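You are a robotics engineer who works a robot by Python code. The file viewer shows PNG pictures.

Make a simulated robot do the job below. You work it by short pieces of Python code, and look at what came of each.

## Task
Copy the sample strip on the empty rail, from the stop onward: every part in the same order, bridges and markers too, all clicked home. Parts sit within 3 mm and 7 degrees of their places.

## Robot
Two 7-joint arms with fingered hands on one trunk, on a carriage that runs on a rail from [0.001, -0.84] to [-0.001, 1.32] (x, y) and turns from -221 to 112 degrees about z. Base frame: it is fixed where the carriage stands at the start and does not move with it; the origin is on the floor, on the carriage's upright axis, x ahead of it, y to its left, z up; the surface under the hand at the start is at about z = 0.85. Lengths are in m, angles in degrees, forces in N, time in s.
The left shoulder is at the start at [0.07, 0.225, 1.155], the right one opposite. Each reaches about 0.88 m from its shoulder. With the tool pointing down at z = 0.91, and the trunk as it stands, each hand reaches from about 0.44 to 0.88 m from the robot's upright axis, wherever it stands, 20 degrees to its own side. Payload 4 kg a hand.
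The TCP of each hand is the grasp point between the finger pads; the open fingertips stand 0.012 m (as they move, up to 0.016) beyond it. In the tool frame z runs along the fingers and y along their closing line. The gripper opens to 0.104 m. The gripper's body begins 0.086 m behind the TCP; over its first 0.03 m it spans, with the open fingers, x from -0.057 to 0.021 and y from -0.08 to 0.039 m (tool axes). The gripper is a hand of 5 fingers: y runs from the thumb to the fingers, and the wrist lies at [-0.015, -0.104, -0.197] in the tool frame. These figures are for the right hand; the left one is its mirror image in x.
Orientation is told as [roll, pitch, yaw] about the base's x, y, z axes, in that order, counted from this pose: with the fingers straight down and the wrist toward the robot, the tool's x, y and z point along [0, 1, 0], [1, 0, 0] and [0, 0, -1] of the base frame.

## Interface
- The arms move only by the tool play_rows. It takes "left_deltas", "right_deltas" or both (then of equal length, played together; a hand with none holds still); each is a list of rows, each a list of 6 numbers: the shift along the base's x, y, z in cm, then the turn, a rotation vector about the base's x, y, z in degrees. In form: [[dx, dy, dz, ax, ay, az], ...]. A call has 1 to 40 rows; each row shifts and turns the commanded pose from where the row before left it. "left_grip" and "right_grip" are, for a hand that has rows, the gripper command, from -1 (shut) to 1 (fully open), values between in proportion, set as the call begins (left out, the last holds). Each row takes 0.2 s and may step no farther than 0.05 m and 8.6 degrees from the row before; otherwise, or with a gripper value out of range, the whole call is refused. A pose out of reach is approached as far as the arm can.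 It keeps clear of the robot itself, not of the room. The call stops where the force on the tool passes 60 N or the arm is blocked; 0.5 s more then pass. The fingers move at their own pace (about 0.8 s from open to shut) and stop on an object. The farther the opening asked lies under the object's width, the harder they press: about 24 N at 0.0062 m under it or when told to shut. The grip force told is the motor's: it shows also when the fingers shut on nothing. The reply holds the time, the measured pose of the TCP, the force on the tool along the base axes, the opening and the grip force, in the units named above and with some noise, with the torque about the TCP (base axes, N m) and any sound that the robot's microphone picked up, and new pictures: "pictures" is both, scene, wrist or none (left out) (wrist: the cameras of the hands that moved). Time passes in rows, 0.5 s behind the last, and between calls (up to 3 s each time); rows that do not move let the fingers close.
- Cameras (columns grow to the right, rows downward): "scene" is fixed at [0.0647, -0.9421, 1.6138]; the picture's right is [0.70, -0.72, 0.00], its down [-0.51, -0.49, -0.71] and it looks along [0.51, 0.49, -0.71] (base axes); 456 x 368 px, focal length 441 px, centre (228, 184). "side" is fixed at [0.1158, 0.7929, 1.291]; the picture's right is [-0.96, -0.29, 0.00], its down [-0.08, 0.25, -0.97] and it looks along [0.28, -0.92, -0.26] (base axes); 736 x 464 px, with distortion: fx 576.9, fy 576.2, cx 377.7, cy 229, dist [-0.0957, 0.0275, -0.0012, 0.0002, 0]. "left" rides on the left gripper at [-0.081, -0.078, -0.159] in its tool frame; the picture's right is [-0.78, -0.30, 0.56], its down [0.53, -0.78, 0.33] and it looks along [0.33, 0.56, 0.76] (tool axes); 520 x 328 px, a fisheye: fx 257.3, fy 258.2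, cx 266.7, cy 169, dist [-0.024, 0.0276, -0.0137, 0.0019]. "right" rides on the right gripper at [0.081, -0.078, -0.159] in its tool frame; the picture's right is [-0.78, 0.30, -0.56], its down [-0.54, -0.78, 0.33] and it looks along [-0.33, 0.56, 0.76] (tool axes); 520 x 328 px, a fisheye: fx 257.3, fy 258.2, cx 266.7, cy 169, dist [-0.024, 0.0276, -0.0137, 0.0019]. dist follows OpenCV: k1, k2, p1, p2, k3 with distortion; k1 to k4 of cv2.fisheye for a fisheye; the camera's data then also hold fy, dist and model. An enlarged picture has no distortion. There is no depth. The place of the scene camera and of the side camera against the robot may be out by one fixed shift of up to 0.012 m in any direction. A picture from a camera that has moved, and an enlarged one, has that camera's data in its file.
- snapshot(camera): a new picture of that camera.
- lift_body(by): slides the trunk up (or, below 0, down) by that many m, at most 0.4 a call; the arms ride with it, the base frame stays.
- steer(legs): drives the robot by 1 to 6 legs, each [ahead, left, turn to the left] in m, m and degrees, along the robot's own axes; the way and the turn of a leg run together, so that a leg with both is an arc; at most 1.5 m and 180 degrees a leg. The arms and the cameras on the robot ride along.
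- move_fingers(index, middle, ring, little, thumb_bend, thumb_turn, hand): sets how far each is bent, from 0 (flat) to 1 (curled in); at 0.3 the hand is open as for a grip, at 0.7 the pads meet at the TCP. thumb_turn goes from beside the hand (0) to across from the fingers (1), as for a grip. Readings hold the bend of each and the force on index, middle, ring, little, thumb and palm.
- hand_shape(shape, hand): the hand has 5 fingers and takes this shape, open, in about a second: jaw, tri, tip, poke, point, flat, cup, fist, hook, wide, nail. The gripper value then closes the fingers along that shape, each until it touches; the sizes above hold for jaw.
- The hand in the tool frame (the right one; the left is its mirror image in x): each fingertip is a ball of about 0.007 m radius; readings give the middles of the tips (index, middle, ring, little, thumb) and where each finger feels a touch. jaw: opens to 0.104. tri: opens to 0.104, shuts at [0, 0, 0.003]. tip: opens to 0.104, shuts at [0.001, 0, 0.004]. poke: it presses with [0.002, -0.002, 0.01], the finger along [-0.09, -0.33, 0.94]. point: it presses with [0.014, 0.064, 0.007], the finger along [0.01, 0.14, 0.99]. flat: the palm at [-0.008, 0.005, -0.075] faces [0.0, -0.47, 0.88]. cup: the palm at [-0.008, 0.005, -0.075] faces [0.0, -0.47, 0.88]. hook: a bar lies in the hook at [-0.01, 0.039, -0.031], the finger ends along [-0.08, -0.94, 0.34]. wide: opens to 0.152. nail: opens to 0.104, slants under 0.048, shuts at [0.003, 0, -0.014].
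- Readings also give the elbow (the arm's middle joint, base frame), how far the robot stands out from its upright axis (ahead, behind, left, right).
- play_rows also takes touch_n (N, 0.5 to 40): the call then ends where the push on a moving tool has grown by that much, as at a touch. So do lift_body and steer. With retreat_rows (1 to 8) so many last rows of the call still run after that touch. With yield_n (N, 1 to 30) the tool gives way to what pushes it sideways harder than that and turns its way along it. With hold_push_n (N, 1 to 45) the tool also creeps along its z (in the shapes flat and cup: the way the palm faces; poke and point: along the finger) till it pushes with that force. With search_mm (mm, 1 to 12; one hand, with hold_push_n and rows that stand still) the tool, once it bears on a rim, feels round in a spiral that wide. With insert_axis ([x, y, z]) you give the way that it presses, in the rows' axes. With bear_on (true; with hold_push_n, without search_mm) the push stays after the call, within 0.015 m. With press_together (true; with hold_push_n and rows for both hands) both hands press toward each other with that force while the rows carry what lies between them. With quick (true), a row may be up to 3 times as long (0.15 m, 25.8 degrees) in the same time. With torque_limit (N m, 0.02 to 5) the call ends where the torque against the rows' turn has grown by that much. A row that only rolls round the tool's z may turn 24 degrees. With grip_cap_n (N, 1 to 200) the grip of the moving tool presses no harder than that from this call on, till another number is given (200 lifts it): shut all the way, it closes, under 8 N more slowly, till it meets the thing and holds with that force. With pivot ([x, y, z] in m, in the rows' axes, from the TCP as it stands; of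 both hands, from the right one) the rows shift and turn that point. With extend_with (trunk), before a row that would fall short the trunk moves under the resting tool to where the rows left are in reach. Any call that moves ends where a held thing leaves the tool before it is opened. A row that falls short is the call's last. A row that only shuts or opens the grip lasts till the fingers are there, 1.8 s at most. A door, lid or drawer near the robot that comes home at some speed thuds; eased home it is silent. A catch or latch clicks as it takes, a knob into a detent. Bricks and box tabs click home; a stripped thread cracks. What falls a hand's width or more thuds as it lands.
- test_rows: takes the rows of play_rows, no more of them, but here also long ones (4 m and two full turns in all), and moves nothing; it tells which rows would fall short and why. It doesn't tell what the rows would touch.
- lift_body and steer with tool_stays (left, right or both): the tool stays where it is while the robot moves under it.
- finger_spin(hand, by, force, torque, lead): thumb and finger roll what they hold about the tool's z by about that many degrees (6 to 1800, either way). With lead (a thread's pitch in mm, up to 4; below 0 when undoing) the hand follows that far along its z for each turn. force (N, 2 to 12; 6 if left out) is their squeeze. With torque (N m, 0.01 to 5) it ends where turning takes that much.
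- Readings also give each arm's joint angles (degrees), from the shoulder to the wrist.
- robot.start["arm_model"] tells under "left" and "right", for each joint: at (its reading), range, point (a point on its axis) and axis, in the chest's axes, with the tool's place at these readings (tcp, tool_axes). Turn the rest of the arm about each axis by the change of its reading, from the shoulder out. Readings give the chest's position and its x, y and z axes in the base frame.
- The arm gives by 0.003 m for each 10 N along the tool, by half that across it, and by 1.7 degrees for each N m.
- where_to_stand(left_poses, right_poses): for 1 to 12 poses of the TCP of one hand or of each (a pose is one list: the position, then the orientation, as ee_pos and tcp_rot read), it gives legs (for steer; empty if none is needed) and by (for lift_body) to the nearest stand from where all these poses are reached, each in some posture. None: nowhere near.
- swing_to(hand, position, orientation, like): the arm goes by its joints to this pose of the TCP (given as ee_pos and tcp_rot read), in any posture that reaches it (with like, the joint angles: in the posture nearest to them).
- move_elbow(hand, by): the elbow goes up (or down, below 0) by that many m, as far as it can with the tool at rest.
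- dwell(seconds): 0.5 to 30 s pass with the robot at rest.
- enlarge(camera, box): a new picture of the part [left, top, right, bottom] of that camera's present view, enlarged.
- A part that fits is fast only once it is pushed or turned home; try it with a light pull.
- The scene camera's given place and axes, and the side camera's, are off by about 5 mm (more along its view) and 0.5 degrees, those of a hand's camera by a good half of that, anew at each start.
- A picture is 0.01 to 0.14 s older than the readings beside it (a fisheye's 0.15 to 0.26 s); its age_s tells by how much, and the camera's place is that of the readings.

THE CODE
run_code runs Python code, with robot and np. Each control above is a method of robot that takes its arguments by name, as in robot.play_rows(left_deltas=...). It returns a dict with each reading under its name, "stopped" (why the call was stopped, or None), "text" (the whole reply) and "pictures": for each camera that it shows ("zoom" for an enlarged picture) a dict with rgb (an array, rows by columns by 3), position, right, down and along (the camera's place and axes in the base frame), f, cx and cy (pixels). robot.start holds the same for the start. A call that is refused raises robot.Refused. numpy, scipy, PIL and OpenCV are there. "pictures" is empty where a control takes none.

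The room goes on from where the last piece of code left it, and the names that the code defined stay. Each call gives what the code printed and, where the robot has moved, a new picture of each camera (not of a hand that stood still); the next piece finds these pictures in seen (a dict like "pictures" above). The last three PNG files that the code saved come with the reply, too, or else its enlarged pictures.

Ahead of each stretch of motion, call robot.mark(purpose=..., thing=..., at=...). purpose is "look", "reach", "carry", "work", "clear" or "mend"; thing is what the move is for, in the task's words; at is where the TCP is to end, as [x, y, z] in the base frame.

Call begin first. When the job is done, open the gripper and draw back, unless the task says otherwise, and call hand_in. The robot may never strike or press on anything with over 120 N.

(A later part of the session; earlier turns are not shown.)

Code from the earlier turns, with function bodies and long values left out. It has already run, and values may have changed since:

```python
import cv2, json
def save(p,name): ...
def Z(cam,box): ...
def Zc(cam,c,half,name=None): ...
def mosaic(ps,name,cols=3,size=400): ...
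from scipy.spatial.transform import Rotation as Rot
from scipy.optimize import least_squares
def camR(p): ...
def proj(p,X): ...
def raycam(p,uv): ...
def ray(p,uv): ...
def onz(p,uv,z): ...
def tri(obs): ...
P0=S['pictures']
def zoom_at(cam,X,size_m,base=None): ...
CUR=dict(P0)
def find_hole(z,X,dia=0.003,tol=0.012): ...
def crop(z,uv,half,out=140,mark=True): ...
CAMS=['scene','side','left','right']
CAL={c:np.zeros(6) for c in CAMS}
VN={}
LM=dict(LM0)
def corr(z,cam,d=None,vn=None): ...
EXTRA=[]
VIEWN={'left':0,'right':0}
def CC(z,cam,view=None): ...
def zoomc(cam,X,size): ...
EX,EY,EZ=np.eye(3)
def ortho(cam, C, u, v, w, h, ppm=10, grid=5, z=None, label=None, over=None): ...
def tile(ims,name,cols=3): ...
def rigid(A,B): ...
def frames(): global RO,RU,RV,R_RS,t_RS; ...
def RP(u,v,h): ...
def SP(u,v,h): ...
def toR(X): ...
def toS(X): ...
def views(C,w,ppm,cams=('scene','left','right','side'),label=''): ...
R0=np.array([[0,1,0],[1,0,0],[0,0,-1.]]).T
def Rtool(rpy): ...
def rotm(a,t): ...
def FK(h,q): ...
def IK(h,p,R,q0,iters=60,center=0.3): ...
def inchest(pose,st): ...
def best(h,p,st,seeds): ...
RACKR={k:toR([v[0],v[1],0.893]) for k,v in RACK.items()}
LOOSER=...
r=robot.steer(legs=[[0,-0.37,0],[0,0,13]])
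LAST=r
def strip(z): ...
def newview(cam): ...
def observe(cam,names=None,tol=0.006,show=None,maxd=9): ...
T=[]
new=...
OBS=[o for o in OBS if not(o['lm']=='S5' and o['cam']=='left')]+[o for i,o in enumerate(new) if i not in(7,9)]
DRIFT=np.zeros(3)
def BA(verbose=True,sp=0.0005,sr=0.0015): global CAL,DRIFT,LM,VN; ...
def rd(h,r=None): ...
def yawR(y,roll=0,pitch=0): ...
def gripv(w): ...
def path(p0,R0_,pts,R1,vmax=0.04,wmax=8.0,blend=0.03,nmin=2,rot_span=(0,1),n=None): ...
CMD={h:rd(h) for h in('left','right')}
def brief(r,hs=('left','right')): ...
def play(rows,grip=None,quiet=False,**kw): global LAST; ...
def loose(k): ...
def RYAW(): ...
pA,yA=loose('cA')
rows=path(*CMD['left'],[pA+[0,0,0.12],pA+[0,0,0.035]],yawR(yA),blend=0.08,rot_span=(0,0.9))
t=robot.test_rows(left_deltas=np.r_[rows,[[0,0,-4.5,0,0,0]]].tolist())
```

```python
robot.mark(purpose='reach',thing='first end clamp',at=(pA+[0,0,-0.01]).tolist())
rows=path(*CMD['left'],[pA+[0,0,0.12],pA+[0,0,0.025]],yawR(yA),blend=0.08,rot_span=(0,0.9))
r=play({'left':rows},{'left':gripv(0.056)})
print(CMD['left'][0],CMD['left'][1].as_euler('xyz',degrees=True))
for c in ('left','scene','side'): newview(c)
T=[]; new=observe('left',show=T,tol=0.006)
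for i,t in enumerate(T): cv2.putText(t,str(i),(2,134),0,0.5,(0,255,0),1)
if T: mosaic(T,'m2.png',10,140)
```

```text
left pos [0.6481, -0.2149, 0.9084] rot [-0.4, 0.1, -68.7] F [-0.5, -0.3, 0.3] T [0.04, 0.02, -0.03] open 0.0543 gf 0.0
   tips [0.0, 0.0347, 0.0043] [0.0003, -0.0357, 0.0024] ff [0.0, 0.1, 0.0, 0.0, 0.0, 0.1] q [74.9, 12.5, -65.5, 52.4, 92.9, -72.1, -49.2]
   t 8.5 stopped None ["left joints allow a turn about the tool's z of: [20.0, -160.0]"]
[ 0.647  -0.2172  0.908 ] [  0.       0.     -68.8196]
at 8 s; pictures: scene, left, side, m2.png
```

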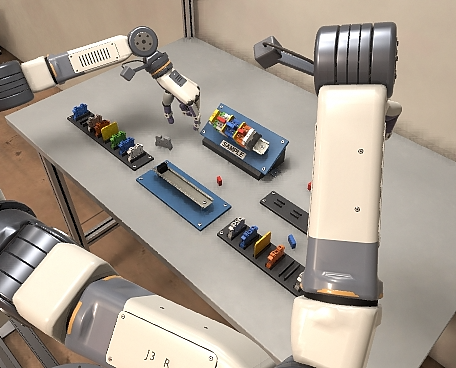

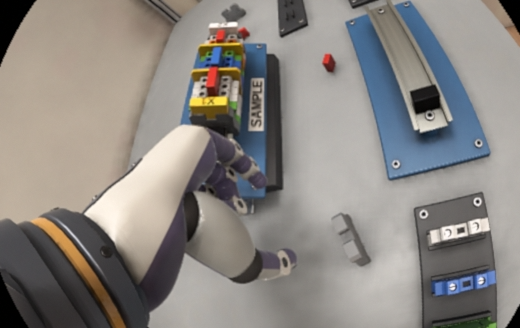

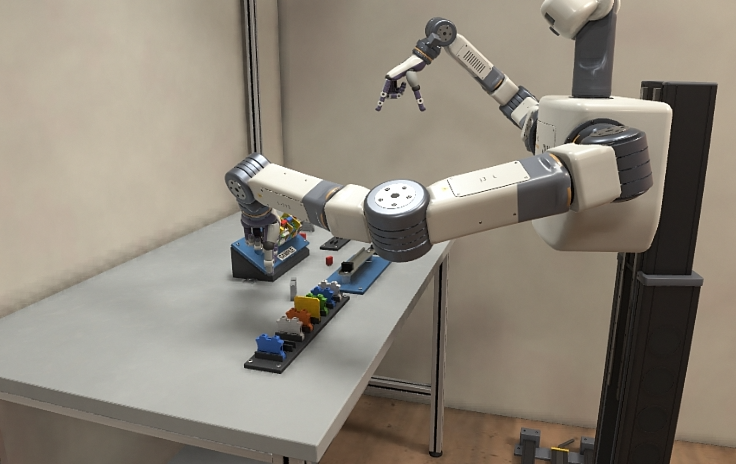

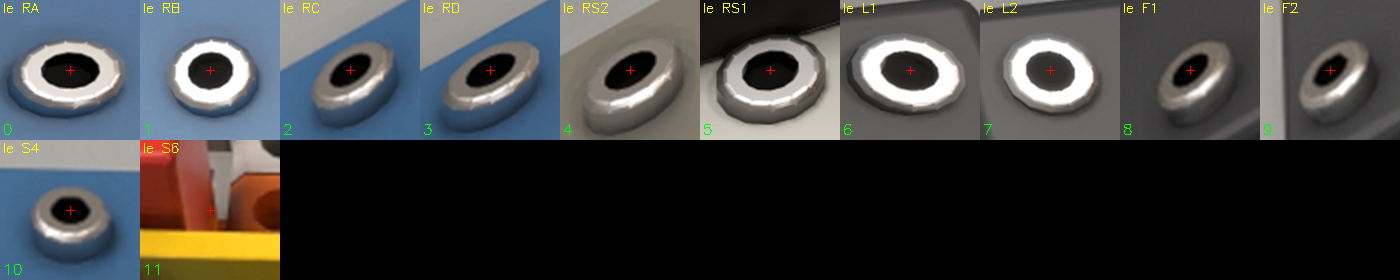

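```python
OBS+=[o for i,o in enumerate(new) if i!=11]
s=BA()
print(LAST['text'][-300:])
c=onz(CC(CUR['left'],'left'),(345,232),0.883); print(c)
ims=views(c,50,9,cams=('scene','left','side','right'),label='cA')
tile(ims,'m3.png',4)
d=np.abs(CUR['scene']['rgb'].astype(int)-P0['scene']['rgb'].astype(int)).max(2).astype(np.uint8)
save(cv2.resize(d,None,fx=2,fy=2),'m4.png')
```

```text
rms 0.037205063160859204 []
scene [ 3.461  16.1055 -3.599 ] [-0.5404 -0.0238  0.2602]
side [  4.2547   7.9574 -10.5057] [ 0.0662 -0.0594 -0.1398]
left [ 0.2547  0.3285 -4.5716] [-0.294   0.1212  0.0759]
right [-1.7168  2.0279 -0.0659] [ 0.0466  0.2654 -0.0792]
('left', 0) [-1.0933 -1.6159 -0.286 ] [-0.0206 -0.062   0.0846]
('left', 1) [ 0.2337  0.58   -0.1737] [ 0.0563  0.0379 -0.1259]
('left', 2) [0.0636 0.1698 0.6048] [0.0469 0.061  0.1538]
('right', 0) [-0.8401 -0.027  -0.3387] [-0.0865  0.0135  0.1177]
('right', 1) [-0.2397 -0.7962  0.2729] [ 0.0682 -0.012  -0.0188]
drift [-0.4929 -0.1499 -0.0988] RO [ 0.5114 -0.3623  0.8541] RU [ 0.0027 -1.      0.    ] plate 210.66499912950263 81.0052555851013
turn about the tool's z of: [20.0, -160.0]
trunk travel left (down, up): [-0.65, 0.29]
robot x, y, heading: [-0.0006, -0.3703, 13.1]
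stands out: [0.732, 0.278, 1.892, 0.698]
chest position: [-0.0006, -0.3725, 1.1533]
chest axes: [[0.9742, 0.2258, -0.0001], [-0.2258, 0.9742, 0.0], [0.0001, 0.0, 1.0]]
[ 0.5972 -0.2002  0.883 ]
at 8 s; pictures: m3.png, m4.png
```

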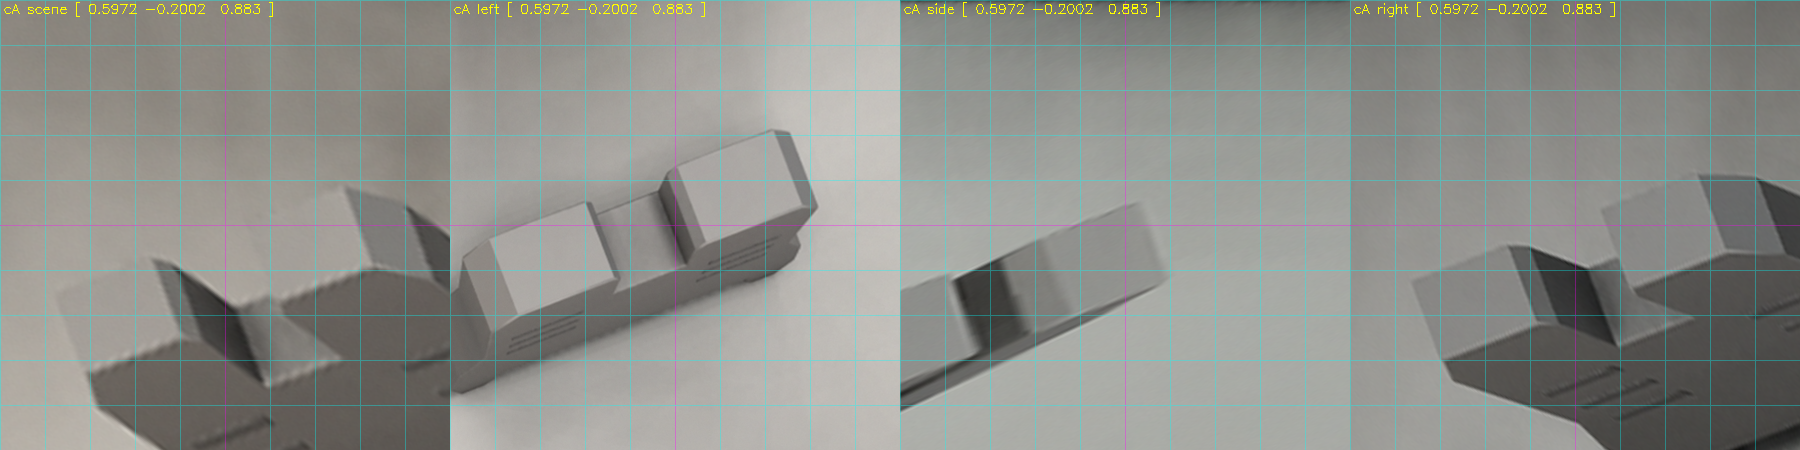

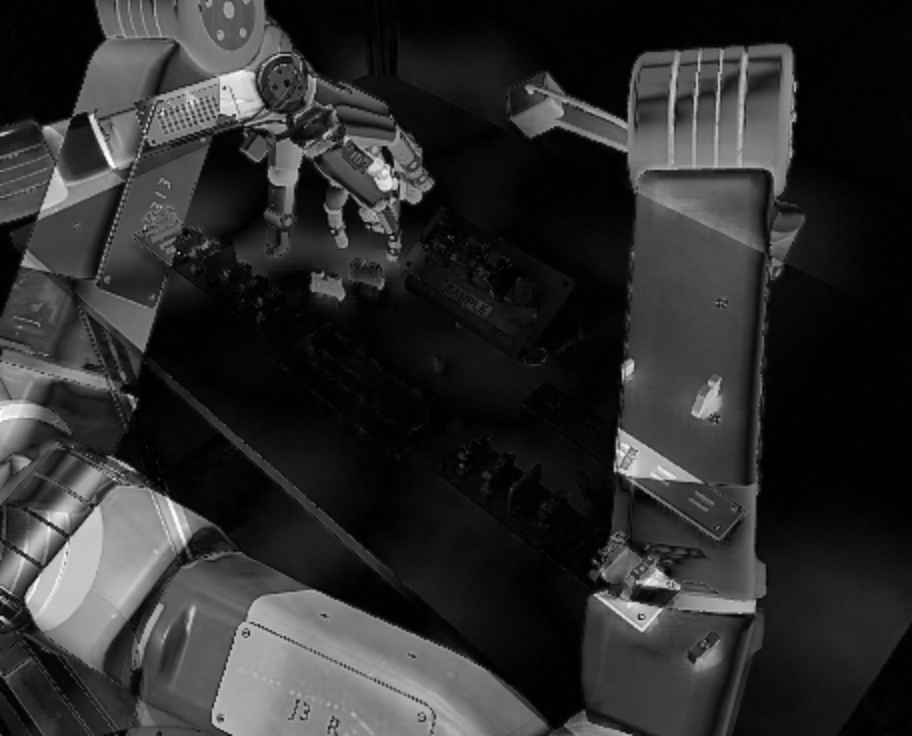

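```python
def SCL(): return (np.linalg.norm(LM['RA']-LM['RD'])+np.linalg.norm(LM['RB']-LM['RC']))/2/0.2092
def RP(u,v,h): return RO+(RU*u+RV*v+EZ*h)/1000*SCL()
def toR(X): d=np.array(X)-RO; return np.array([d@RU,d@RV,d[2]])*1000/SCL()
def toolpose(h,r=None,true=True):
    p,R=rd(h,r); Rt=R.as_matrix()@R0
    v=VN.get((h,VIEWN[h])) if true else None
    if v is not None:
        cp=np.array(CUR[h]['position']); Q=Rot.from_rotvec(v[3:]).as_matrix().T
        p=cp+v[:3]+Q@(p-cp); Rt=Q@Rt
    return p,Rt
def tips(h,r=None):
    p,Rt=toolpose(h,r); f=np.array((r or LAST)[h+'_fingertips']); return p+f[[0,4]]@Rt.T
def faceview(cam,X,w=40,ppm=10,circ=None,label=None):
    b=CC(CUR[cam],cam); d=X-b['position']; d/=np.linalg.norm(d); u=np.cross(d,EZ); u/=np.linalg.norm(u); v=np.cross(u,d)
    im=ortho(cam,X,u,v,w,w,ppm,label=label)
    if circ: cv2.circle(im,(int(w*ppm/2),int(w*ppm/2)),int(circ*ppm),(0,255,0),1)
    return im
tp=tips('left'); print(tp)
tile([faceview(c,X,40,10,7) for X in tp for c in('left','scene','side')],'m3.png',3)
```

```text
[[ 0.6607 -0.2475  0.9048]
 [ 0.6356 -0.1817  0.9068]]
at 8 s; pictures: m3.png
```

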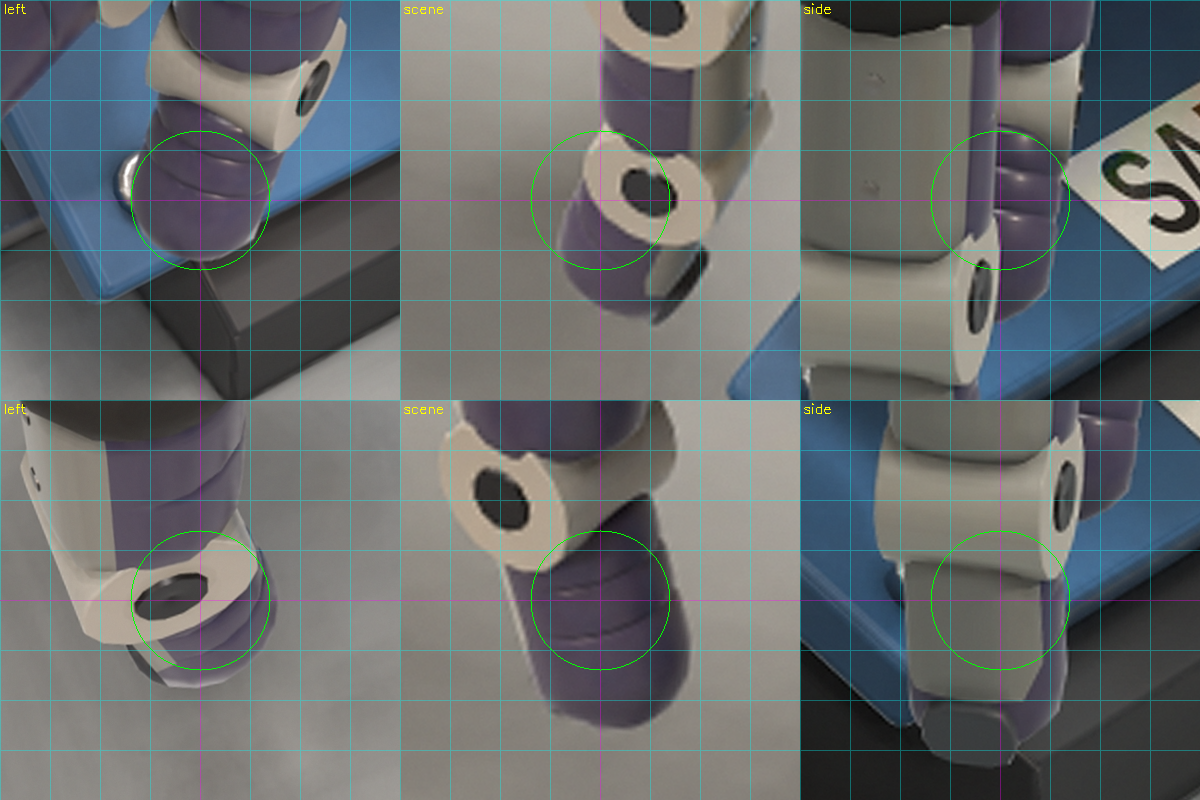

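```python
TOBS=[]
def add_tip(h,i,cam,du,dv,sig=0.0008):
    X=tips(h)[i]; b=CC(CUR[cam],cam); d=X-b['position']; d/=np.linalg.norm(d); u=np.cross(d,EZ); u/=np.linalg.norm(u); v=np.cross(u,d)
    w=camR(b)@(X+u*du/1000+v*dv/1000-b['position']); w/=np.linalg.norm(w)
    p,Rt=toolpose(h,true=False); Xr=p+Rt@np.array(LAST[h+'_fingertips'][[0,4][i]])
    TOBS.append(dict(cam=cam,cv=(cam,VIEWN.get(cam,0)),R=camR(CUR[cam]),p=np.array(CUR[cam]['position']),v=w,hv=(h,VIEWN[h]),X=Xr,cp=np.array(CUR[h]['position']),sig=sig))
for a in [(0,'left',0,0.5,0.0006),(1,'left',0.3,-1.0,0.0008),(0,'scene',3.0,-5.2),(1,'scene',1.6,-5.0),(0,'side',-1,-5.7),(1,'side',-1.3,-7.5,0.0012)]: add_tip('left',*a)
def BA(verbose=True,sp=0.0005,sr=0.0015):
    global CAL,VN,LM,DRIFT
    names=sorted({o['lm'] for o in OBS}); views=sorted({(o['cam'],o['view']) for o in OBS if o['cam'] in('left','right')})
    nv=len(views)
    x0=np.r_[np.concatenate([CAL[c] for c in CAMS]),np.concatenate([VN.get(v,np.zeros(6)) for v in views]),np.concatenate([LM[n] for n in names]),DRIFT]
    for o in OBS:
        if 'R' not in o: o['R']=camR(o['z']); o['v']=raycam(o['z'],o['uv']); o['p']=np.array(o['z']['position'],float)
    Ro=np.array([o['R'] for o in OBS]); vo=np.array([o['v'] for o in OBS]); po=np.array([o['p'] for o in OBS])
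    ci=np.array([CAMS.index(o['cam']) for o in OBS]); li=np.array([names.index(o['lm']) for o in OBS])
    ix=lambda k: views.index(k) if k in views else nv
    vi=np.array([ix((o['cam'],o['view'])) for o in OBS])
    vp=np.array([po[list(vi).index(i)] for i in range(nv)]); old=np.array([v[1]==0 for v in views])
    def un(x): return x[:24].reshape(4,6),x[24:24+6*nv].reshape(nv,6),x[24+6*nv:-3].reshape(-1,3),x[-3:]
    def res(x,det=False):
        cal,vn,lm,dr=un(x); vz=np.r_[vn,np.zeros((1,6))]
        Rc=Rot.from_rotvec(cal[:,3:]).as_matrix(); Rv=Rot.from_rotvec(vz[:,3:]).as_matrix()
        pos=po+np.einsum('nji,nj->ni',Ro,cal[ci,:3])+vz[vi,:3]; R2=Rc[ci]@Ro@Rv[vi]
        d=np.cross(np.einsum('nij,nj->ni',R2,lm[li]-pos),vo)
        td=[]
        for o in TOBS:
            c=CAMS.index(o['cam']); a=ix(o['cv']); b=ix(o['hv'])
            X=o['cp']+vz[b,:3]+Rv[b].T@(o['X']-o['cp']); ps=o['p']+o['R'].T@cal[c,:3]+vz[a,:3]
            td.append(np.cross(Rc[c]@o['R']@Rv[a]@(X-ps),o['v']))
        if det: return np.linalg.norm(d,axis=1)*1000,np.linalg.norm(td,axis=1)*1000
        r=[d.ravel()/0.0001,cal[:2,:3].ravel()/0.008,cal[:2,3:].ravel()/0.009,cal[2:,:3].ravel()/0.0025,cal[2:,3:].ravel()/0.005,dr/[0.005,0.005,0.01]]
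        r+=[t/o['sig'] for t,o in zip(td,TOBS)]
        ex=np.zeros((nv,6)); ex[old,:3]=[dr[0],dr[1],0]+np.cross([0,0,dr[2]],vp[old]); ex[old,5]=-dr[2]
        r+= [(vn-ex)[:,:3].ravel()/sp,(vn-ex)[:,3:].ravel()/sr]
        for grp in (['RA','RB','RC','RD','Q1','Q2','Q3','Q4','L1','L2','L3','L4','F1','F2','F3','F4'],['RS1','RS2']):
            zz=np.array([lm[names.index(n),2] for n in grp if n in names]); r.append((zz-zz.mean())/0.00005)
        for f in EXTRA: r.append(np.atleast_1d(f({c:cal[i] for i,c in enumerate(CAMS)},{n:lm[i] for i,n in enumerate(names)})))
        return np.concatenate(r)
    s=least_squares(res,x0,x_scale=0.001,loss='soft_l1',f_scale=3,max_nfev=40)
    cal,vn,lm,DRIFT=un(s.x); CAL={c:cal[i] for i,c in enumerate(CAMS)}
    VN.update({v:vn[i] for i,v in enumerate(views)}); LM.update({n:lm[i] for i,n in enumerate(names)})
    e,te=res(s.x,True); frames()
    if verbose:
        print('rms',np.sqrt(np.mean(np.square(e))),[(o['cam'],o['view'],o['lm'],round(a,2)) for o,a in zip(OBS,e) if a>0.25],'tips',te.round(1))
        for c in CAMS: print(c,CAL[c][:3]*1000,np.degrees(CAL[c][3:]))
        for v in views: print(v,(VN[v][:3]*1000).round(2),np.degrees(VN[v][3:]).round(2))
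        print('drift',DRIFT*[1000,1000,57.3],'RO',RO,'RU',RU,'plate',np.linalg.norm(LM['RA']-LM['RD'])*1000,np.linalg.norm(LM['RA']-LM['RB'])*1000)
    return s
s=BA()
tp=tips('left')
tile([faceview(c,X,40,10,7) for X in tp for c in('left','scene','side')],'m3.png',3)
c=RP(83.0*0+toR([0.596,-0.199,0])[0],toR([0.596,-0.199,0])[1],25.2); print(c)
tile(views(c,50,9,label='cA'),'m4.png',4)
```

```text
rms 0.040798803701424434 [] tips [2.5 0.3 1.5 0.6 0.9 2.7]
scene [ 4.4099 12.5585 -5.8435] [-0.5462  0.0736  0.348 ]
side [ 7.8162  2.6343 -9.3476] [ 0.0653  0.0604 -0.108 ]
left [-1.31   -1.0522 -9.246 ] [-0.2214  0.1449  0.1824]
right [ 0.9216  0.6402 -3.6328] [-0.0158  0.3091  0.0141]
('left', 0) [-1.32 -1.25 -0.39] [-0.04 -0.05  0.09]
('left', 1) [ 0.28  1.66 -0.3 ] [ 0.02  0.04 -0.13]
('left', 2) [ 0.01 -0.7   0.62] [0.12 0.05 0.15]
('right', 0) [-1.24 -0.26 -0.21] [-0.07  0.01  0.12]
('right', 1) [-0.21 -0.48  0.33] [ 0.06 -0.01 -0.03]
drift [-0.8027 -0.0783 -0.0994] RO [ 0.5104 -0.3625  0.8599] RU [ 0.0049 -1.      0.    ] plate 210.2489074784482 80.81768851987238
[ 0.596  -0.199   0.8852]
at 8 s; pictures: m3.png, m4.png
```

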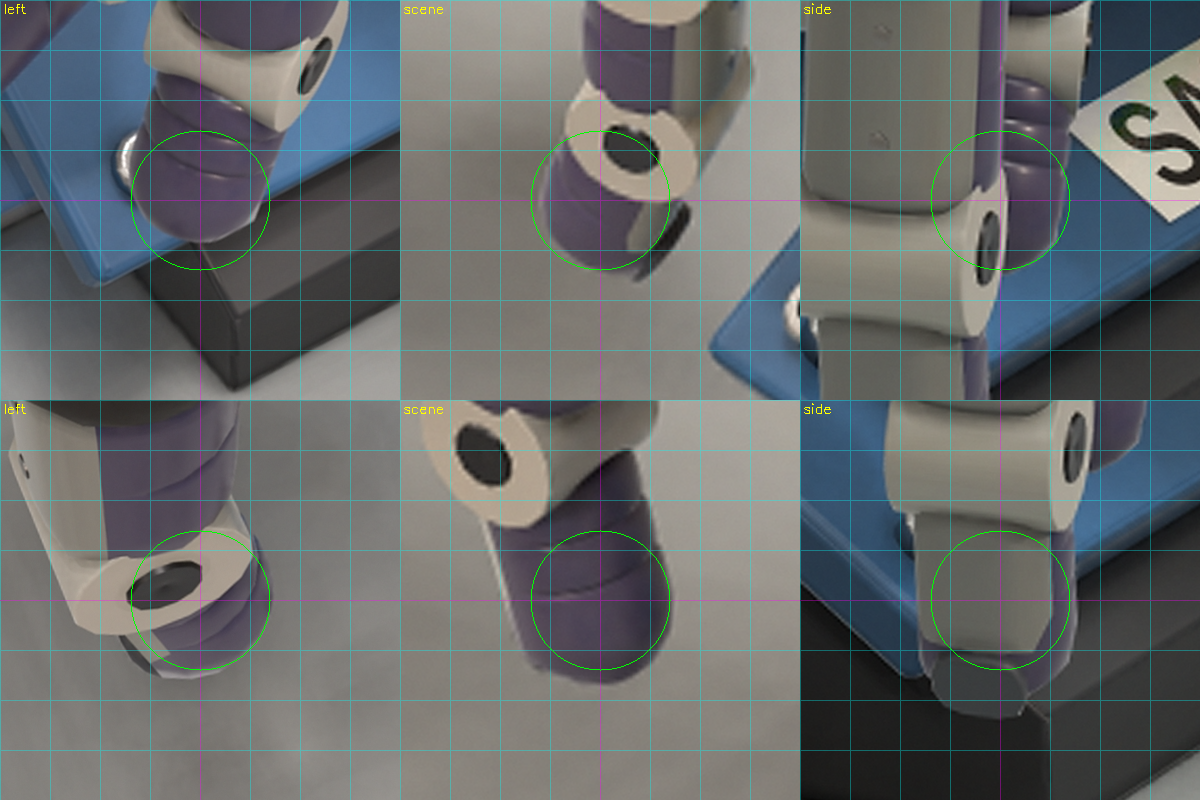

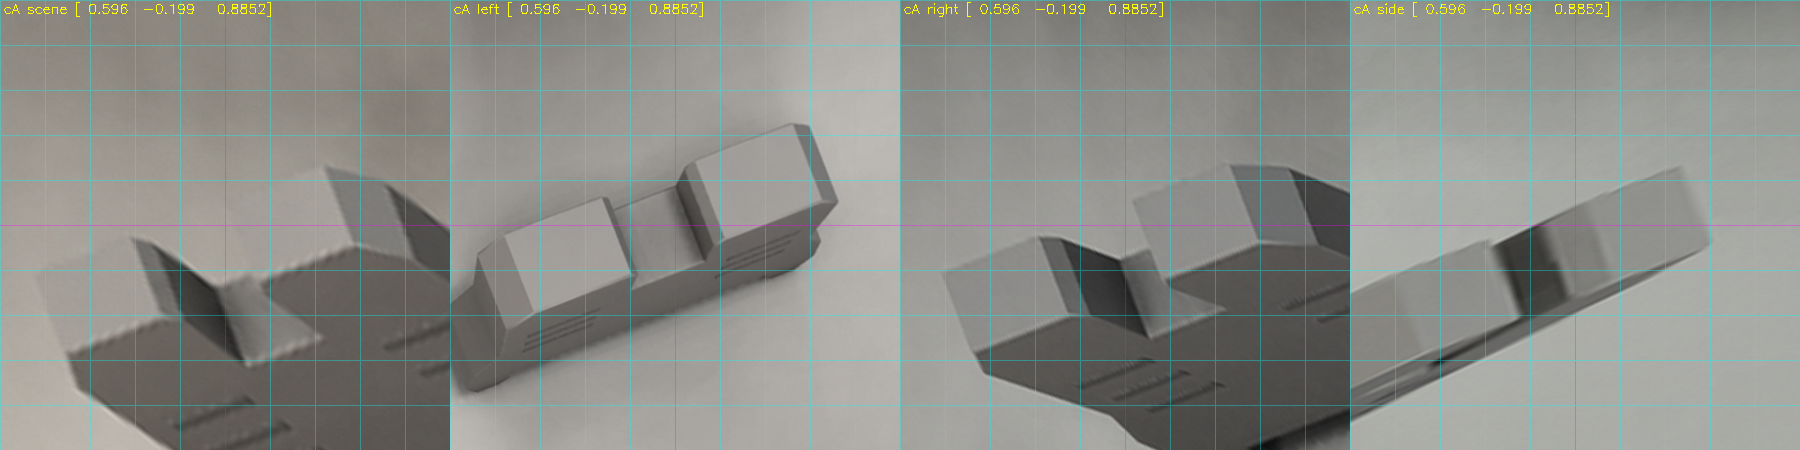

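```python
print({c:CUR[c]['age_s'] for c in CAMS})
for cam in CAMS:
    p=robot.snapshot(camera=cam); print(cam,p['text'],p['taken'],p['pictures'][cam]['age_s'],p['pictures'][cam]['position'],CUR[cam]['position'])
tile(views(c,50,9,label='cA')+views(RP(*RACKR['L0']),50,9,label='L0'),'m4.png',4)
```

```text
{'scene': 0.122, 'side': 0.094, 'left': 0.249, 'right': 0.183}
scene taken  0.122 [ 0.0647 -0.9421  1.6138] [ 0.0647 -0.9421  1.6138]
side taken  0.094 [0.1158 0.7929 1.291 ] [0.1158 0.7929 1.291 ]
left taken  0.249 [ 0.5451 -0.1712  1.0682] [ 0.5451 -0.1712  1.0682]
right taken  0.192 [ 0.4191 -0.6681  1.3547] [ 0.4191 -0.6692  1.3546]
at 8 s; pictures: m4.png
```

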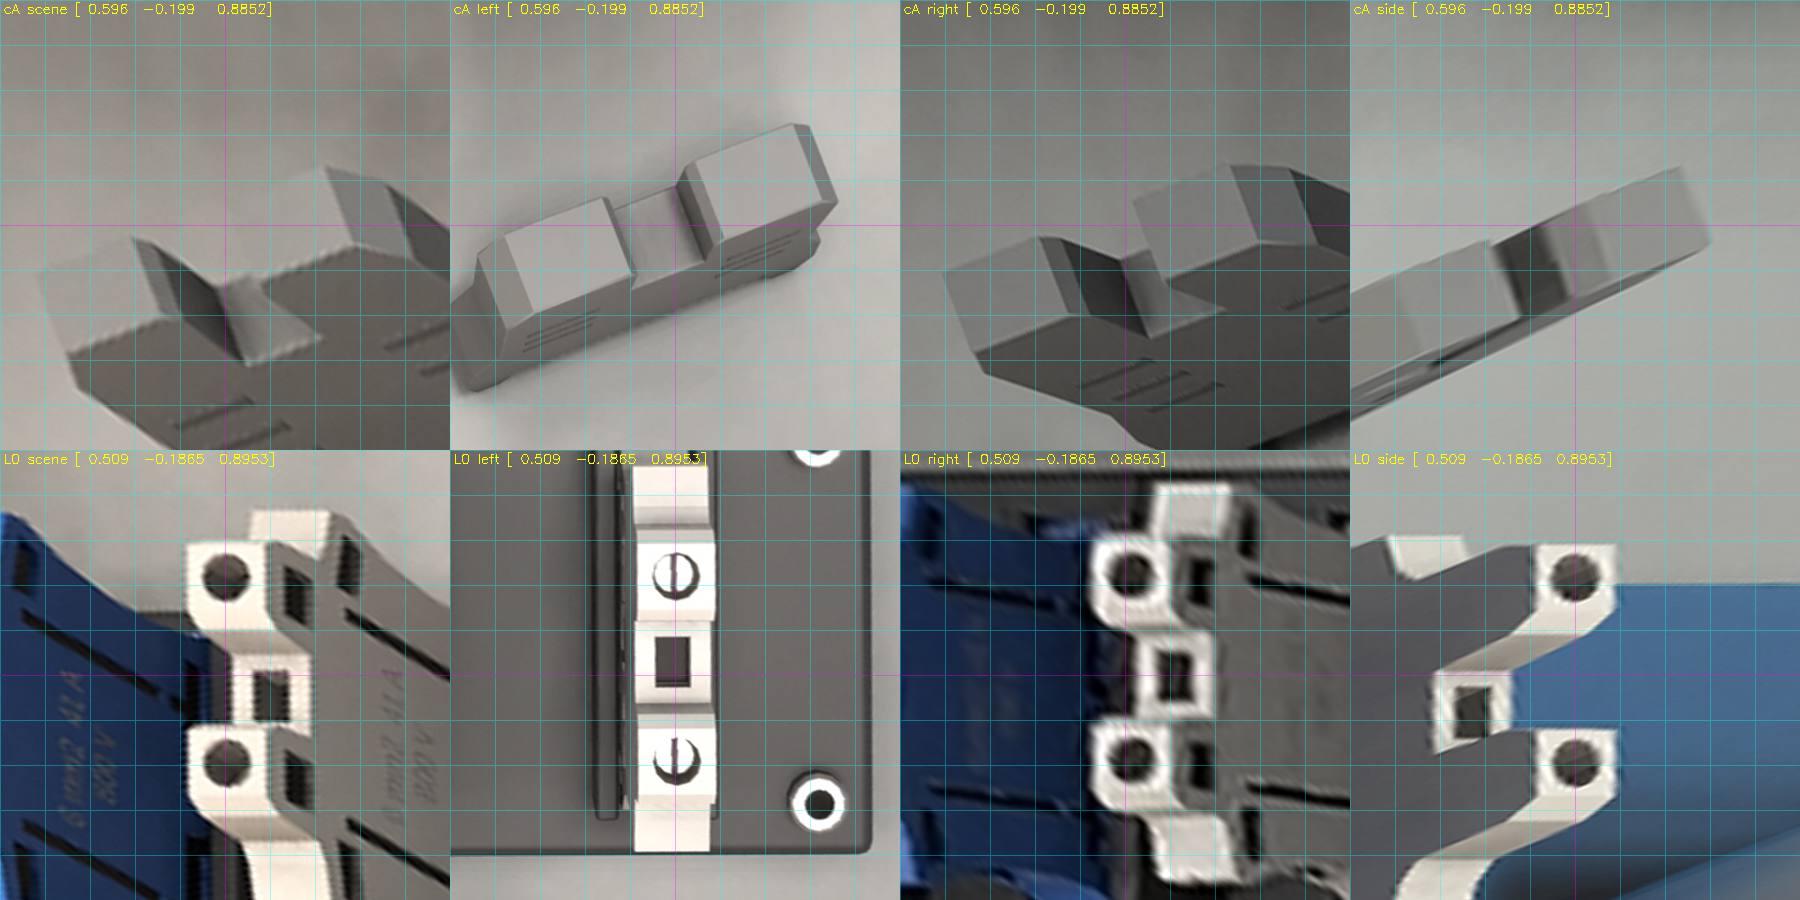

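```python
for k in RACKR: RACKR[k][1]=0.0
pA=np.array([0.5923,-0.1961,0.8852]); yA=-69.0
g=pA+[0,0,-0.010+0.0033]
robot.mark(purpose='mend',thing='first end clamp, which slid away',at=g.tolist())
CMD['left']=rd('left')
rows=path(*CMD['left'],[[g[0],g[1],0.908],g],yawR(yA),vmax=0.02,blend=0.012)
rows=np.r_[rows,np.zeros((1,6))]
r=play({'left':rows})
for c in CAMS: newview(c)
T=[]; new=observe('left',show=T,tol=0.006)
for i,t in enumerate(T): cv2.putText(t,str(i),(2,134),0,0.5,(0,255,0),1)
if T: mosaic(T,'m2.png',10,140)
print(g)
```

```text
left pos [0.5911, -0.1954, 0.878] rot [0.1, -0.2, -69.1] F [0.0, -0.5, -0.3] T [-0.01, 0.0, -0.01] open 0.0543 gf 0.0
   tips [0.0, 0.0347, 0.0043] [0.0003, -0.0357, 0.0024] ff [0.0, 0.0, 0.0, 0.1, 0.1, 0.0] q [68.7, 24.0, -67.0, 71.9, 91.5, -68.1, -43.0]
   t 10.1 stopped None ["left joints allow a turn about the tool's z of: [60.0, -200.0]"]
[ 0.5923 -0.1961  0.8785]
at 10 s; pictures: scene, left, side, m2.png
```

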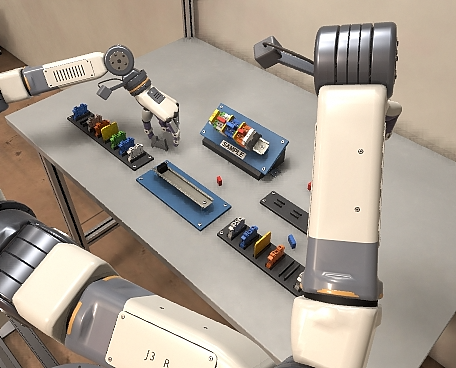

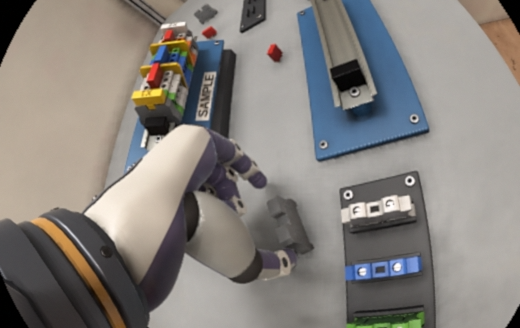

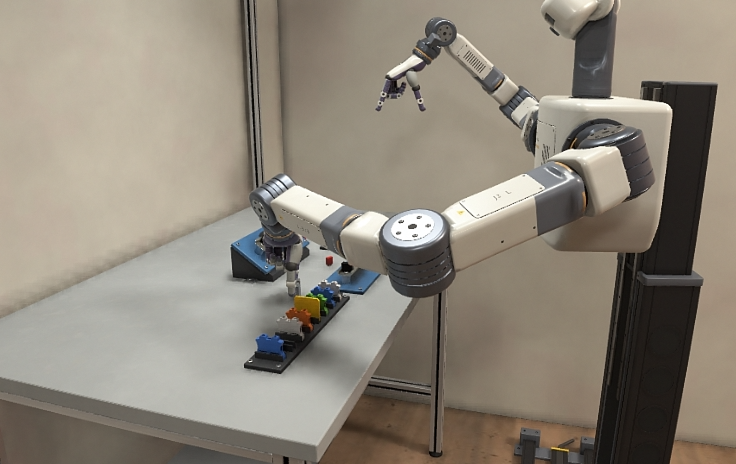

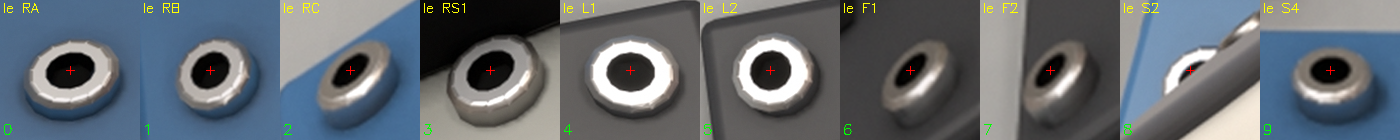

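```python
OBS+=[o for i,o in enumerate(new) if i!=8]
import inspect
TOBS_old=TOBS; 
def locate(h,obs,verbose=True):
    def res(x):
        out=[]
        for o in obs:
            z=corr(o['z'],h,vn=x); w=camR(z)@(LM[o['lm']]-z['position']); out.append(np.cross(w,raycam(o['z'],o['uv']))/0.00007)
        return np.r_[np.concatenate(out) if out else [],x[:3]/0.0015,x[3:]/0.004]
    s=least_squares(res,np.zeros(6),x_scale=0.001,loss='cauchy',f_scale=2)
    e=np.linalg.norm(res(s.x)[:3*len(obs)].reshape(-1,3),axis=1)*0.07
    VN[(h,VIEWN[h])]=s.x
    if verbose: print(h,'view',VIEWN[h],'shift',(s.x[:3]*1000).round(2),'turn',np.degrees(s.x[3:]).round(2),{o['lm']:round(a,2) for o,a in zip(obs,e)})
    return e
e=locate('left',new)
tp=tips('left'); print(toolpose('left')[0],tp)
ims=[faceview(c,X,40,10,7) for X in tp for c in('left','scene','side')]
tile(ims,'m3.png',3)
tile([faceview(c,pA-[0,0,0.01],90,7) for c in('left','scene','side')],'m4.png',3)
```

```text
left view 3 shift [ 0.72 -1.7  -1.53] turn [ 0.11 -0.21  0.15] {'RA': np.float64(0.03), 'RB': np.float64(0.13), 'RC': np.float64(0.1), 'RS1': np.float64(0.04), 'L1': np.float64(0.14), 'L2': np.float64(0.1), 'F1': np.float64(0.05), 'F2': np.float64(0.04), 'S2': np.float64(0.53), 'S4': np.float64(0.15)}
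[ 0.5911 -0.1977  0.8762] [[ 0.6034 -0.2301  0.872 ]
 [ 0.5788 -0.1642  0.8736]]
at 10 s; pictures: m3.png, m4.png
```

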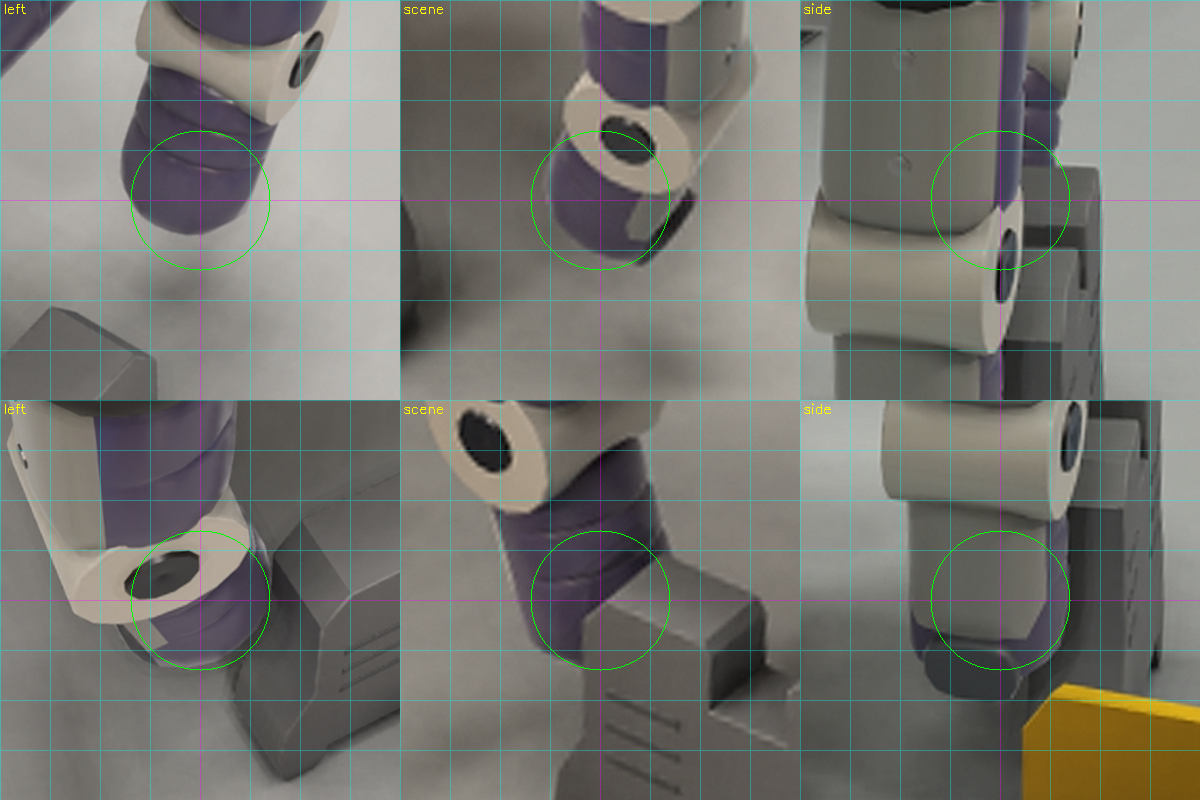

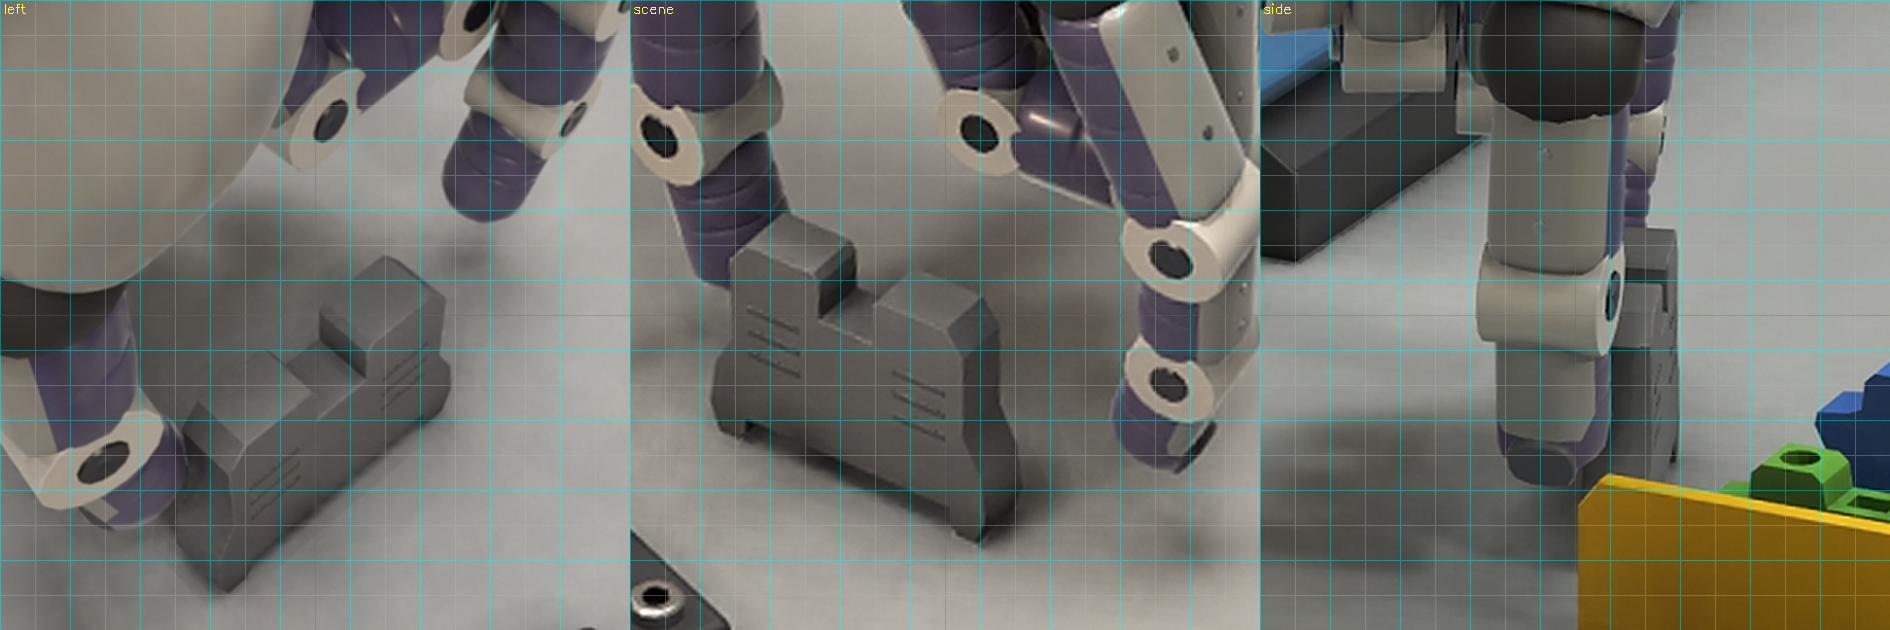

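```python
TOBS=[]
for a in [(0,'left',-1.2,3.2,0.0006),(1,'left',-0.3,0.8,0.0008),(0,'scene',1.5,0.5),(1,'scene',-1.0,0.8,0.0012),(1,'side',-1.2,-0.5,0.001)]: add_tip('left',*a)
LOOSEV={('left',2):4}
def BA(verbose=True,sp=0.0005,sr=0.0015):
    global CAL,VN,LM,DRIFT
    names=sorted({o['lm'] for o in OBS}); views=sorted({(o['cam'],o['view']) for o in OBS if o['cam'] in('left','right')})
    nv=len(views)
    x0=np.r_[np.concatenate([CAL[c] for c in CAMS]),np.concatenate([VN.get(v,np.zeros(6)) for v in views]),np.concatenate([LM[n] for n in names]),DRIFT]
    for o in OBS:
        if 'R' not in o: o['R']=camR(o['z']); o['v']=raycam(o['z'],o['uv']); o['p']=np.array(o['z']['position'],float)
    Ro=np.array([o['R'] for o in OBS]); vo=np.array([o['v'] for o in OBS]); po=np.array([o['p'] for o in OBS])
    ci=np.array([CAMS.index(o['cam']) for o in OBS]); li=np.array([names.index(o['lm']) for o in OBS])
    ix=lambda k: views.index(k) if k in views else nv
    vi=np.array([ix((o['cam'],o['view'])) for o in OBS]); lw=np.array([LOOSEV.get(v,1) for v in views])[:,None]
    vp=np.array([po[list(vi).index(i)] for i in range(nv)]); old=np.array([v[1]==0 for v in views])
    def un(x): return x[:24].reshape(4,6),x[24:24+6*nv].reshape(nv,6),x[24+6*nv:-3].reshape(-1,3),x[-3:]
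    def res(x,det=False):
        cal,vn,lm,dr=un(x); vz=np.r_[vn,np.zeros((1,6))]
        Rc=Rot.from_rotvec(cal[:,3:]).as_matrix(); Rv=Rot.from_rotvec(vz[:,3:]).as_matrix()
        pos=po+np.einsum('nji,nj->ni',Ro,cal[ci,:3])+vz[vi,:3]; R2=Rc[ci]@Ro@Rv[vi]
        d=np.cross(np.einsum('nij,nj->ni',R2,lm[li]-pos),vo)
        td=[]
        for o in TOBS:
            c=CAMS.index(o['cam']); a=ix(o['cv']); b=ix(o['hv'])
            X=o['cp']+vz[b,:3]+Rv[b].T@(o['X']-o['cp']); ps=o['p']+o['R'].T@cal[c,:3]+vz[a,:3]
            td.append(np.cross(Rc[c]@o['R']@Rv[a]@(X-ps),o['v']))
        if det: return np.linalg.norm(d,axis=1)*1000,np.linalg.norm(td,axis=1)*1000
        r=[d.ravel()/0.0001,(cal[:2,:3]/[0.008,0.008,0.012]).ravel(),cal[:2,3:].ravel()/0.009,(cal[2:,:3]/[0.0025,0.0025,0.005]).ravel(),cal[2:,3:].ravel()/0.005,dr/[0.005,0.005,0.01]]
        r+=[t/o['sig'] for t,o in zip(td,TOBS)]
        ex=np.zeros((nv,6)); ex[old,:3]=[dr[0],dr[1],0]+np.cross([0,0,dr[2]],vp[old]); ex[old,5]=-dr[2]
        r+= [((vn-ex)/lw)[:,:3].ravel()/sp,((vn-ex)/lw)[:,3:].ravel()/sr]
        for grp in (['RA','RB','RC','RD','Q1','Q2','Q3','Q4','L1','L2','L3','L4','F1','F2','F3','F4'],['RS1','RS2']):
            zz=np.array([lm[names.index(n),2] for n in grp if n in names]); r.append((zz-zz.mean())/0.00005)
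        for f in EXTRA: r.append(np.atleast_1d(f({c:cal[i] for i,c in enumerate(CAMS)},{n:lm[i] for i,n in enumerate(names)})))
        return np.concatenate(r)
    s=least_squares(res,x0,x_scale=0.001,loss='soft_l1',f_scale=3,max_nfev=40)
    cal,vn,lm,DRIFT=un(s.x); CAL={c:cal[i] for i,c in enumerate(CAMS)}
    VN.update({v:vn[i] for i,v in enumerate(views)}); LM.update({n:lm[i] for i,n in enumerate(names)})
    e,te=res(s.x,True); frames()
    if verbose:
        print('rms',np.sqrt(np.mean(np.square(e))),[(o['cam'],o['view'],o['lm'],round(a,2)) for o,a in zip(OBS,e) if a>0.25],'tips',te.round(1))
        for c in CAMS: print(c,CAL[c][:3]*1000,np.degrees(CAL[c][3:]))
        for v in views: print(v,(VN[v][:3]*1000).round(2),np.degrees(VN[v][3:]).round(2))
        print('drift',DRIFT*[1000,1000,57.3],'RO',RO,'RU',RU,'plate',np.linalg.norm(LM['RA']-LM['RD'])*1000,np.linalg.norm(LM['RA']-LM['RB'])*1000)
    return s
s=BA(sp=0.0007)
e=locate('right',observe('right'))
c=np.array([0.586,-0.193,RP(0,0,25.2)[2]]); print(c,toolpose('left')[0],tips('left'))
tile(views(c,50,9,label='cA'),'m4.png',4)
```

```text
rms 0.0364558241029692 [] tips [2.3 0.1 1.5 1.3 1.9]
scene [ 2.8255 12.0379 -2.5834] [-0.5373  0.033   0.312 ]
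side [ 6.612   2.7666 -5.6631] [ 0.0646  0.0137 -0.1223]
left [-0.5396 -0.9404 -7.9259] [-0.2295  0.0667  0.1421]
right [-0.6463 -0.0081 -2.9444] [ 0.0251  0.286  -0.0179]
('left', 0) [-1.48 -1.17 -0.14] [-0.08  0.    0.08]
('left', 1) [0.08 2.68 0.13] [-0.01  0.05 -0.13]
('left', 2) [-0.2  -0.62  2.21] [0.07 0.15 0.15]
('left', 3) [ 0.34 -1.63 -0.07] [ 0.05 -0.02  0.14]
('right', 0) [-1.21 -0.5  -0.28] [-0.05  0.01  0.12]
('right', 1) [-0.3  -0.27  0.3 ] [ 0.04 -0.02 -0.04]
drift [-0.8841 -0.1901 -0.0949] RO [ 0.5103 -0.3619  0.8602] RU [ 0.004 -1.     0.   ] plate 209.54882011619483 80.5675145064592
code11:40: RuntimeWarning: Degrees of freedom <= 0 for slice
  pts=np.argwhere(m)[:,::-1]; ev=np.linalg.eigvalsh(np.cov(pts.T))
numpy/lib/_function_base_impl.py:2914: RuntimeWarning: divide by zero encountered in divide
  c *= np.true_divide(1, fact)
numpy/lib/_function_base_impl.py:2914: RuntimeWarning: invalid value encountered in multiply
  c *= np.true_divide(1, fact)
right view 2 shift [ 0.04 -3.16 -0.27] turn [-0.21 -0.09 -0.01] {'RB': np.float64(0.04), 'RC': np.float64(0.02), 'RD': np.float64(0.02), 'RS2': np.float64(0.04), 'Q1': np.float64(0.1), 'Q3': np.float64(0.02), 'Q4': np.float64(0.02), 'Q2': np.float64(0.02), 'F1': np.float64(0.01), 'F2': np.float64(0.01), 'F3': np.float64(0.01), 'F4': np.float64(0.02), 'S1': np.float64(0.03), 'S2': np.float64(0.02), 'S3': np.float64(0.02), 'S4': np.float64(0.01), 'S6': np.float64(0.02)}
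[ 0.586  -0.193   0.8855] [ 0.5913 -0.1974  0.8779] [[ 0.6036 -0.2299  0.8738]
 [ 0.5789 -0.1639  0.8754]]
at 10 s; pictures: m4.png
```

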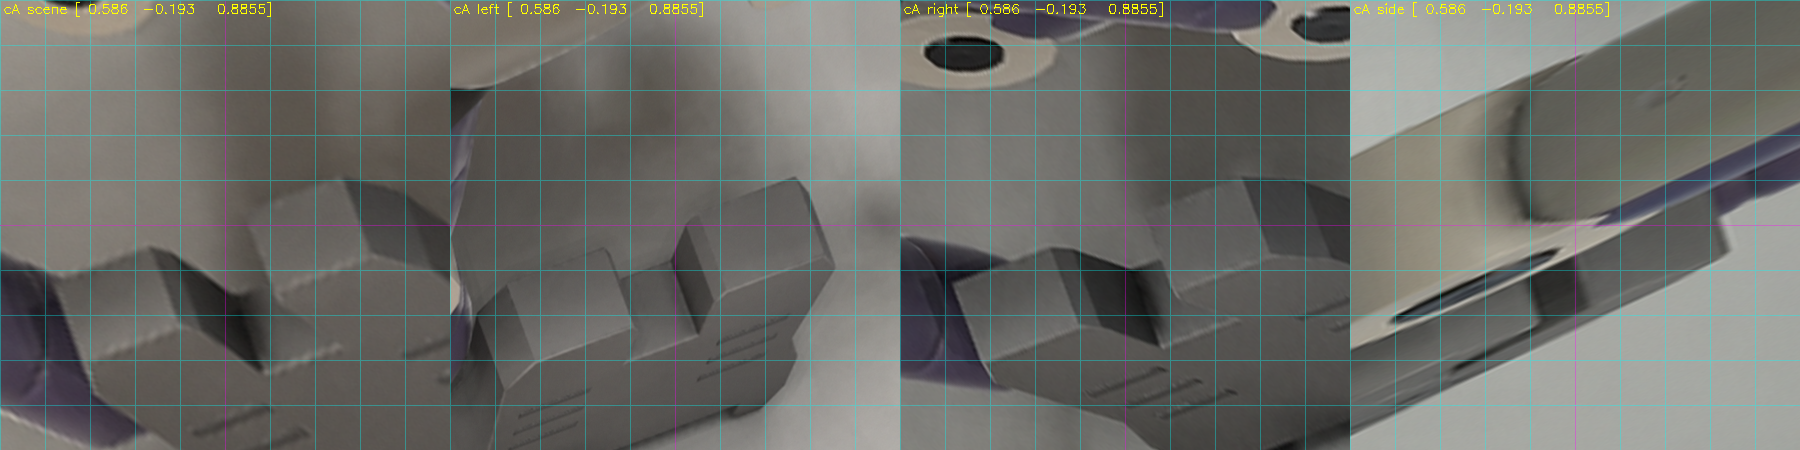

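```python
pA=np.array([0.5810,-0.1917,0.8855])
mid=tips('left').mean(0); d=pA-[0,0,0.010]-mid; print(d)
robot.mark(purpose='mend',thing='first end clamp, which slid away',at=(CMD['left'][0]+d).tolist())
ty=np.array([0.355,-0.935,0])
rows=path(*CMD['left'],[CMD['left'][0]+ty*(d@ty)*0.8,CMD['left'][0]+d],yawR(-0.4)*CMD['left'][1],vmax=0.007,blend=0.004)
r=play({'left':rows},quiet=True)
robot.mark(purpose='reach',thing='first end clamp',at=CMD['left'][0].tolist())
r=play({'left':np.zeros((1,6))},{'left':-1})
def look(h,show=False,others=('scene','side'),names=None,add=False,maxd=0.42):
    newview(h)
    for c in others: newview(c)
    ob=observe(h,names,tol=0.007,maxd=maxd); e=locate(h,ob,verbose=False)
    good=[o for o,a in zip(ob,e) if a<0.25]
    if len(good)<len(ob): e=locate(h,good,verbose=False)
    v=VN[(h,VIEWN[h])]; p,Rt=toolpose(h)
    print(h,'view',VIEWN[h],'n',len(good),'/',len(ob),[o['lm'] for o in good],'res %.2f'%(max(e) if len(e) else 9),'true tcp',p,Rot.from_matrix(Rt@R0.T).as_euler('xyz',degrees=True).round(2),'true-cmd',((p-CMD[h][0])*1000).round(1))
    if add: OBS.extend(good)
    return good
import warnings; warnings.filterwarnings('ignore')
g=look('left',add=True)
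tile(views(pA,50,9,label='cA',cams=('scene','left','side')),'m4.png',4)
```

```text
[-0.0103  0.0052  0.0009]
left pos [0.5822, -0.1908, 0.8798] rot [0.2, -0.3, -69.6] F [0.5, 0.2, -0.9] T [-0.01, 0.01, -0.05] open 0.0355 gf 23.9
   tips [0.0004, 0.0242, 0.0029] [-0.0005, -0.0251, 0.0028] ff [19.5, 0.1, 0.0, 0.0, 19.5, 0.0] q [68.2, 25.7, -66.7, 74.6, 91.5, -68.4, -42.5]
   t 12.2 stopped None ["left joints allow a turn about the tool's z of: [70.0, -210.0]"]
left view 4 n 8 / 8 ['RA', 'RB', 'RC', 'RS1', 'L1', 'L2', 'S2', 'S4'] res 0.05 true tcp [ 0.5816 -0.1921  0.8783] [  0.37  -0.32 -69.65] true-cmd [-0.4 -1.2 -1.2]
at 12 s; pictures: scene, left, side, m4.png
```

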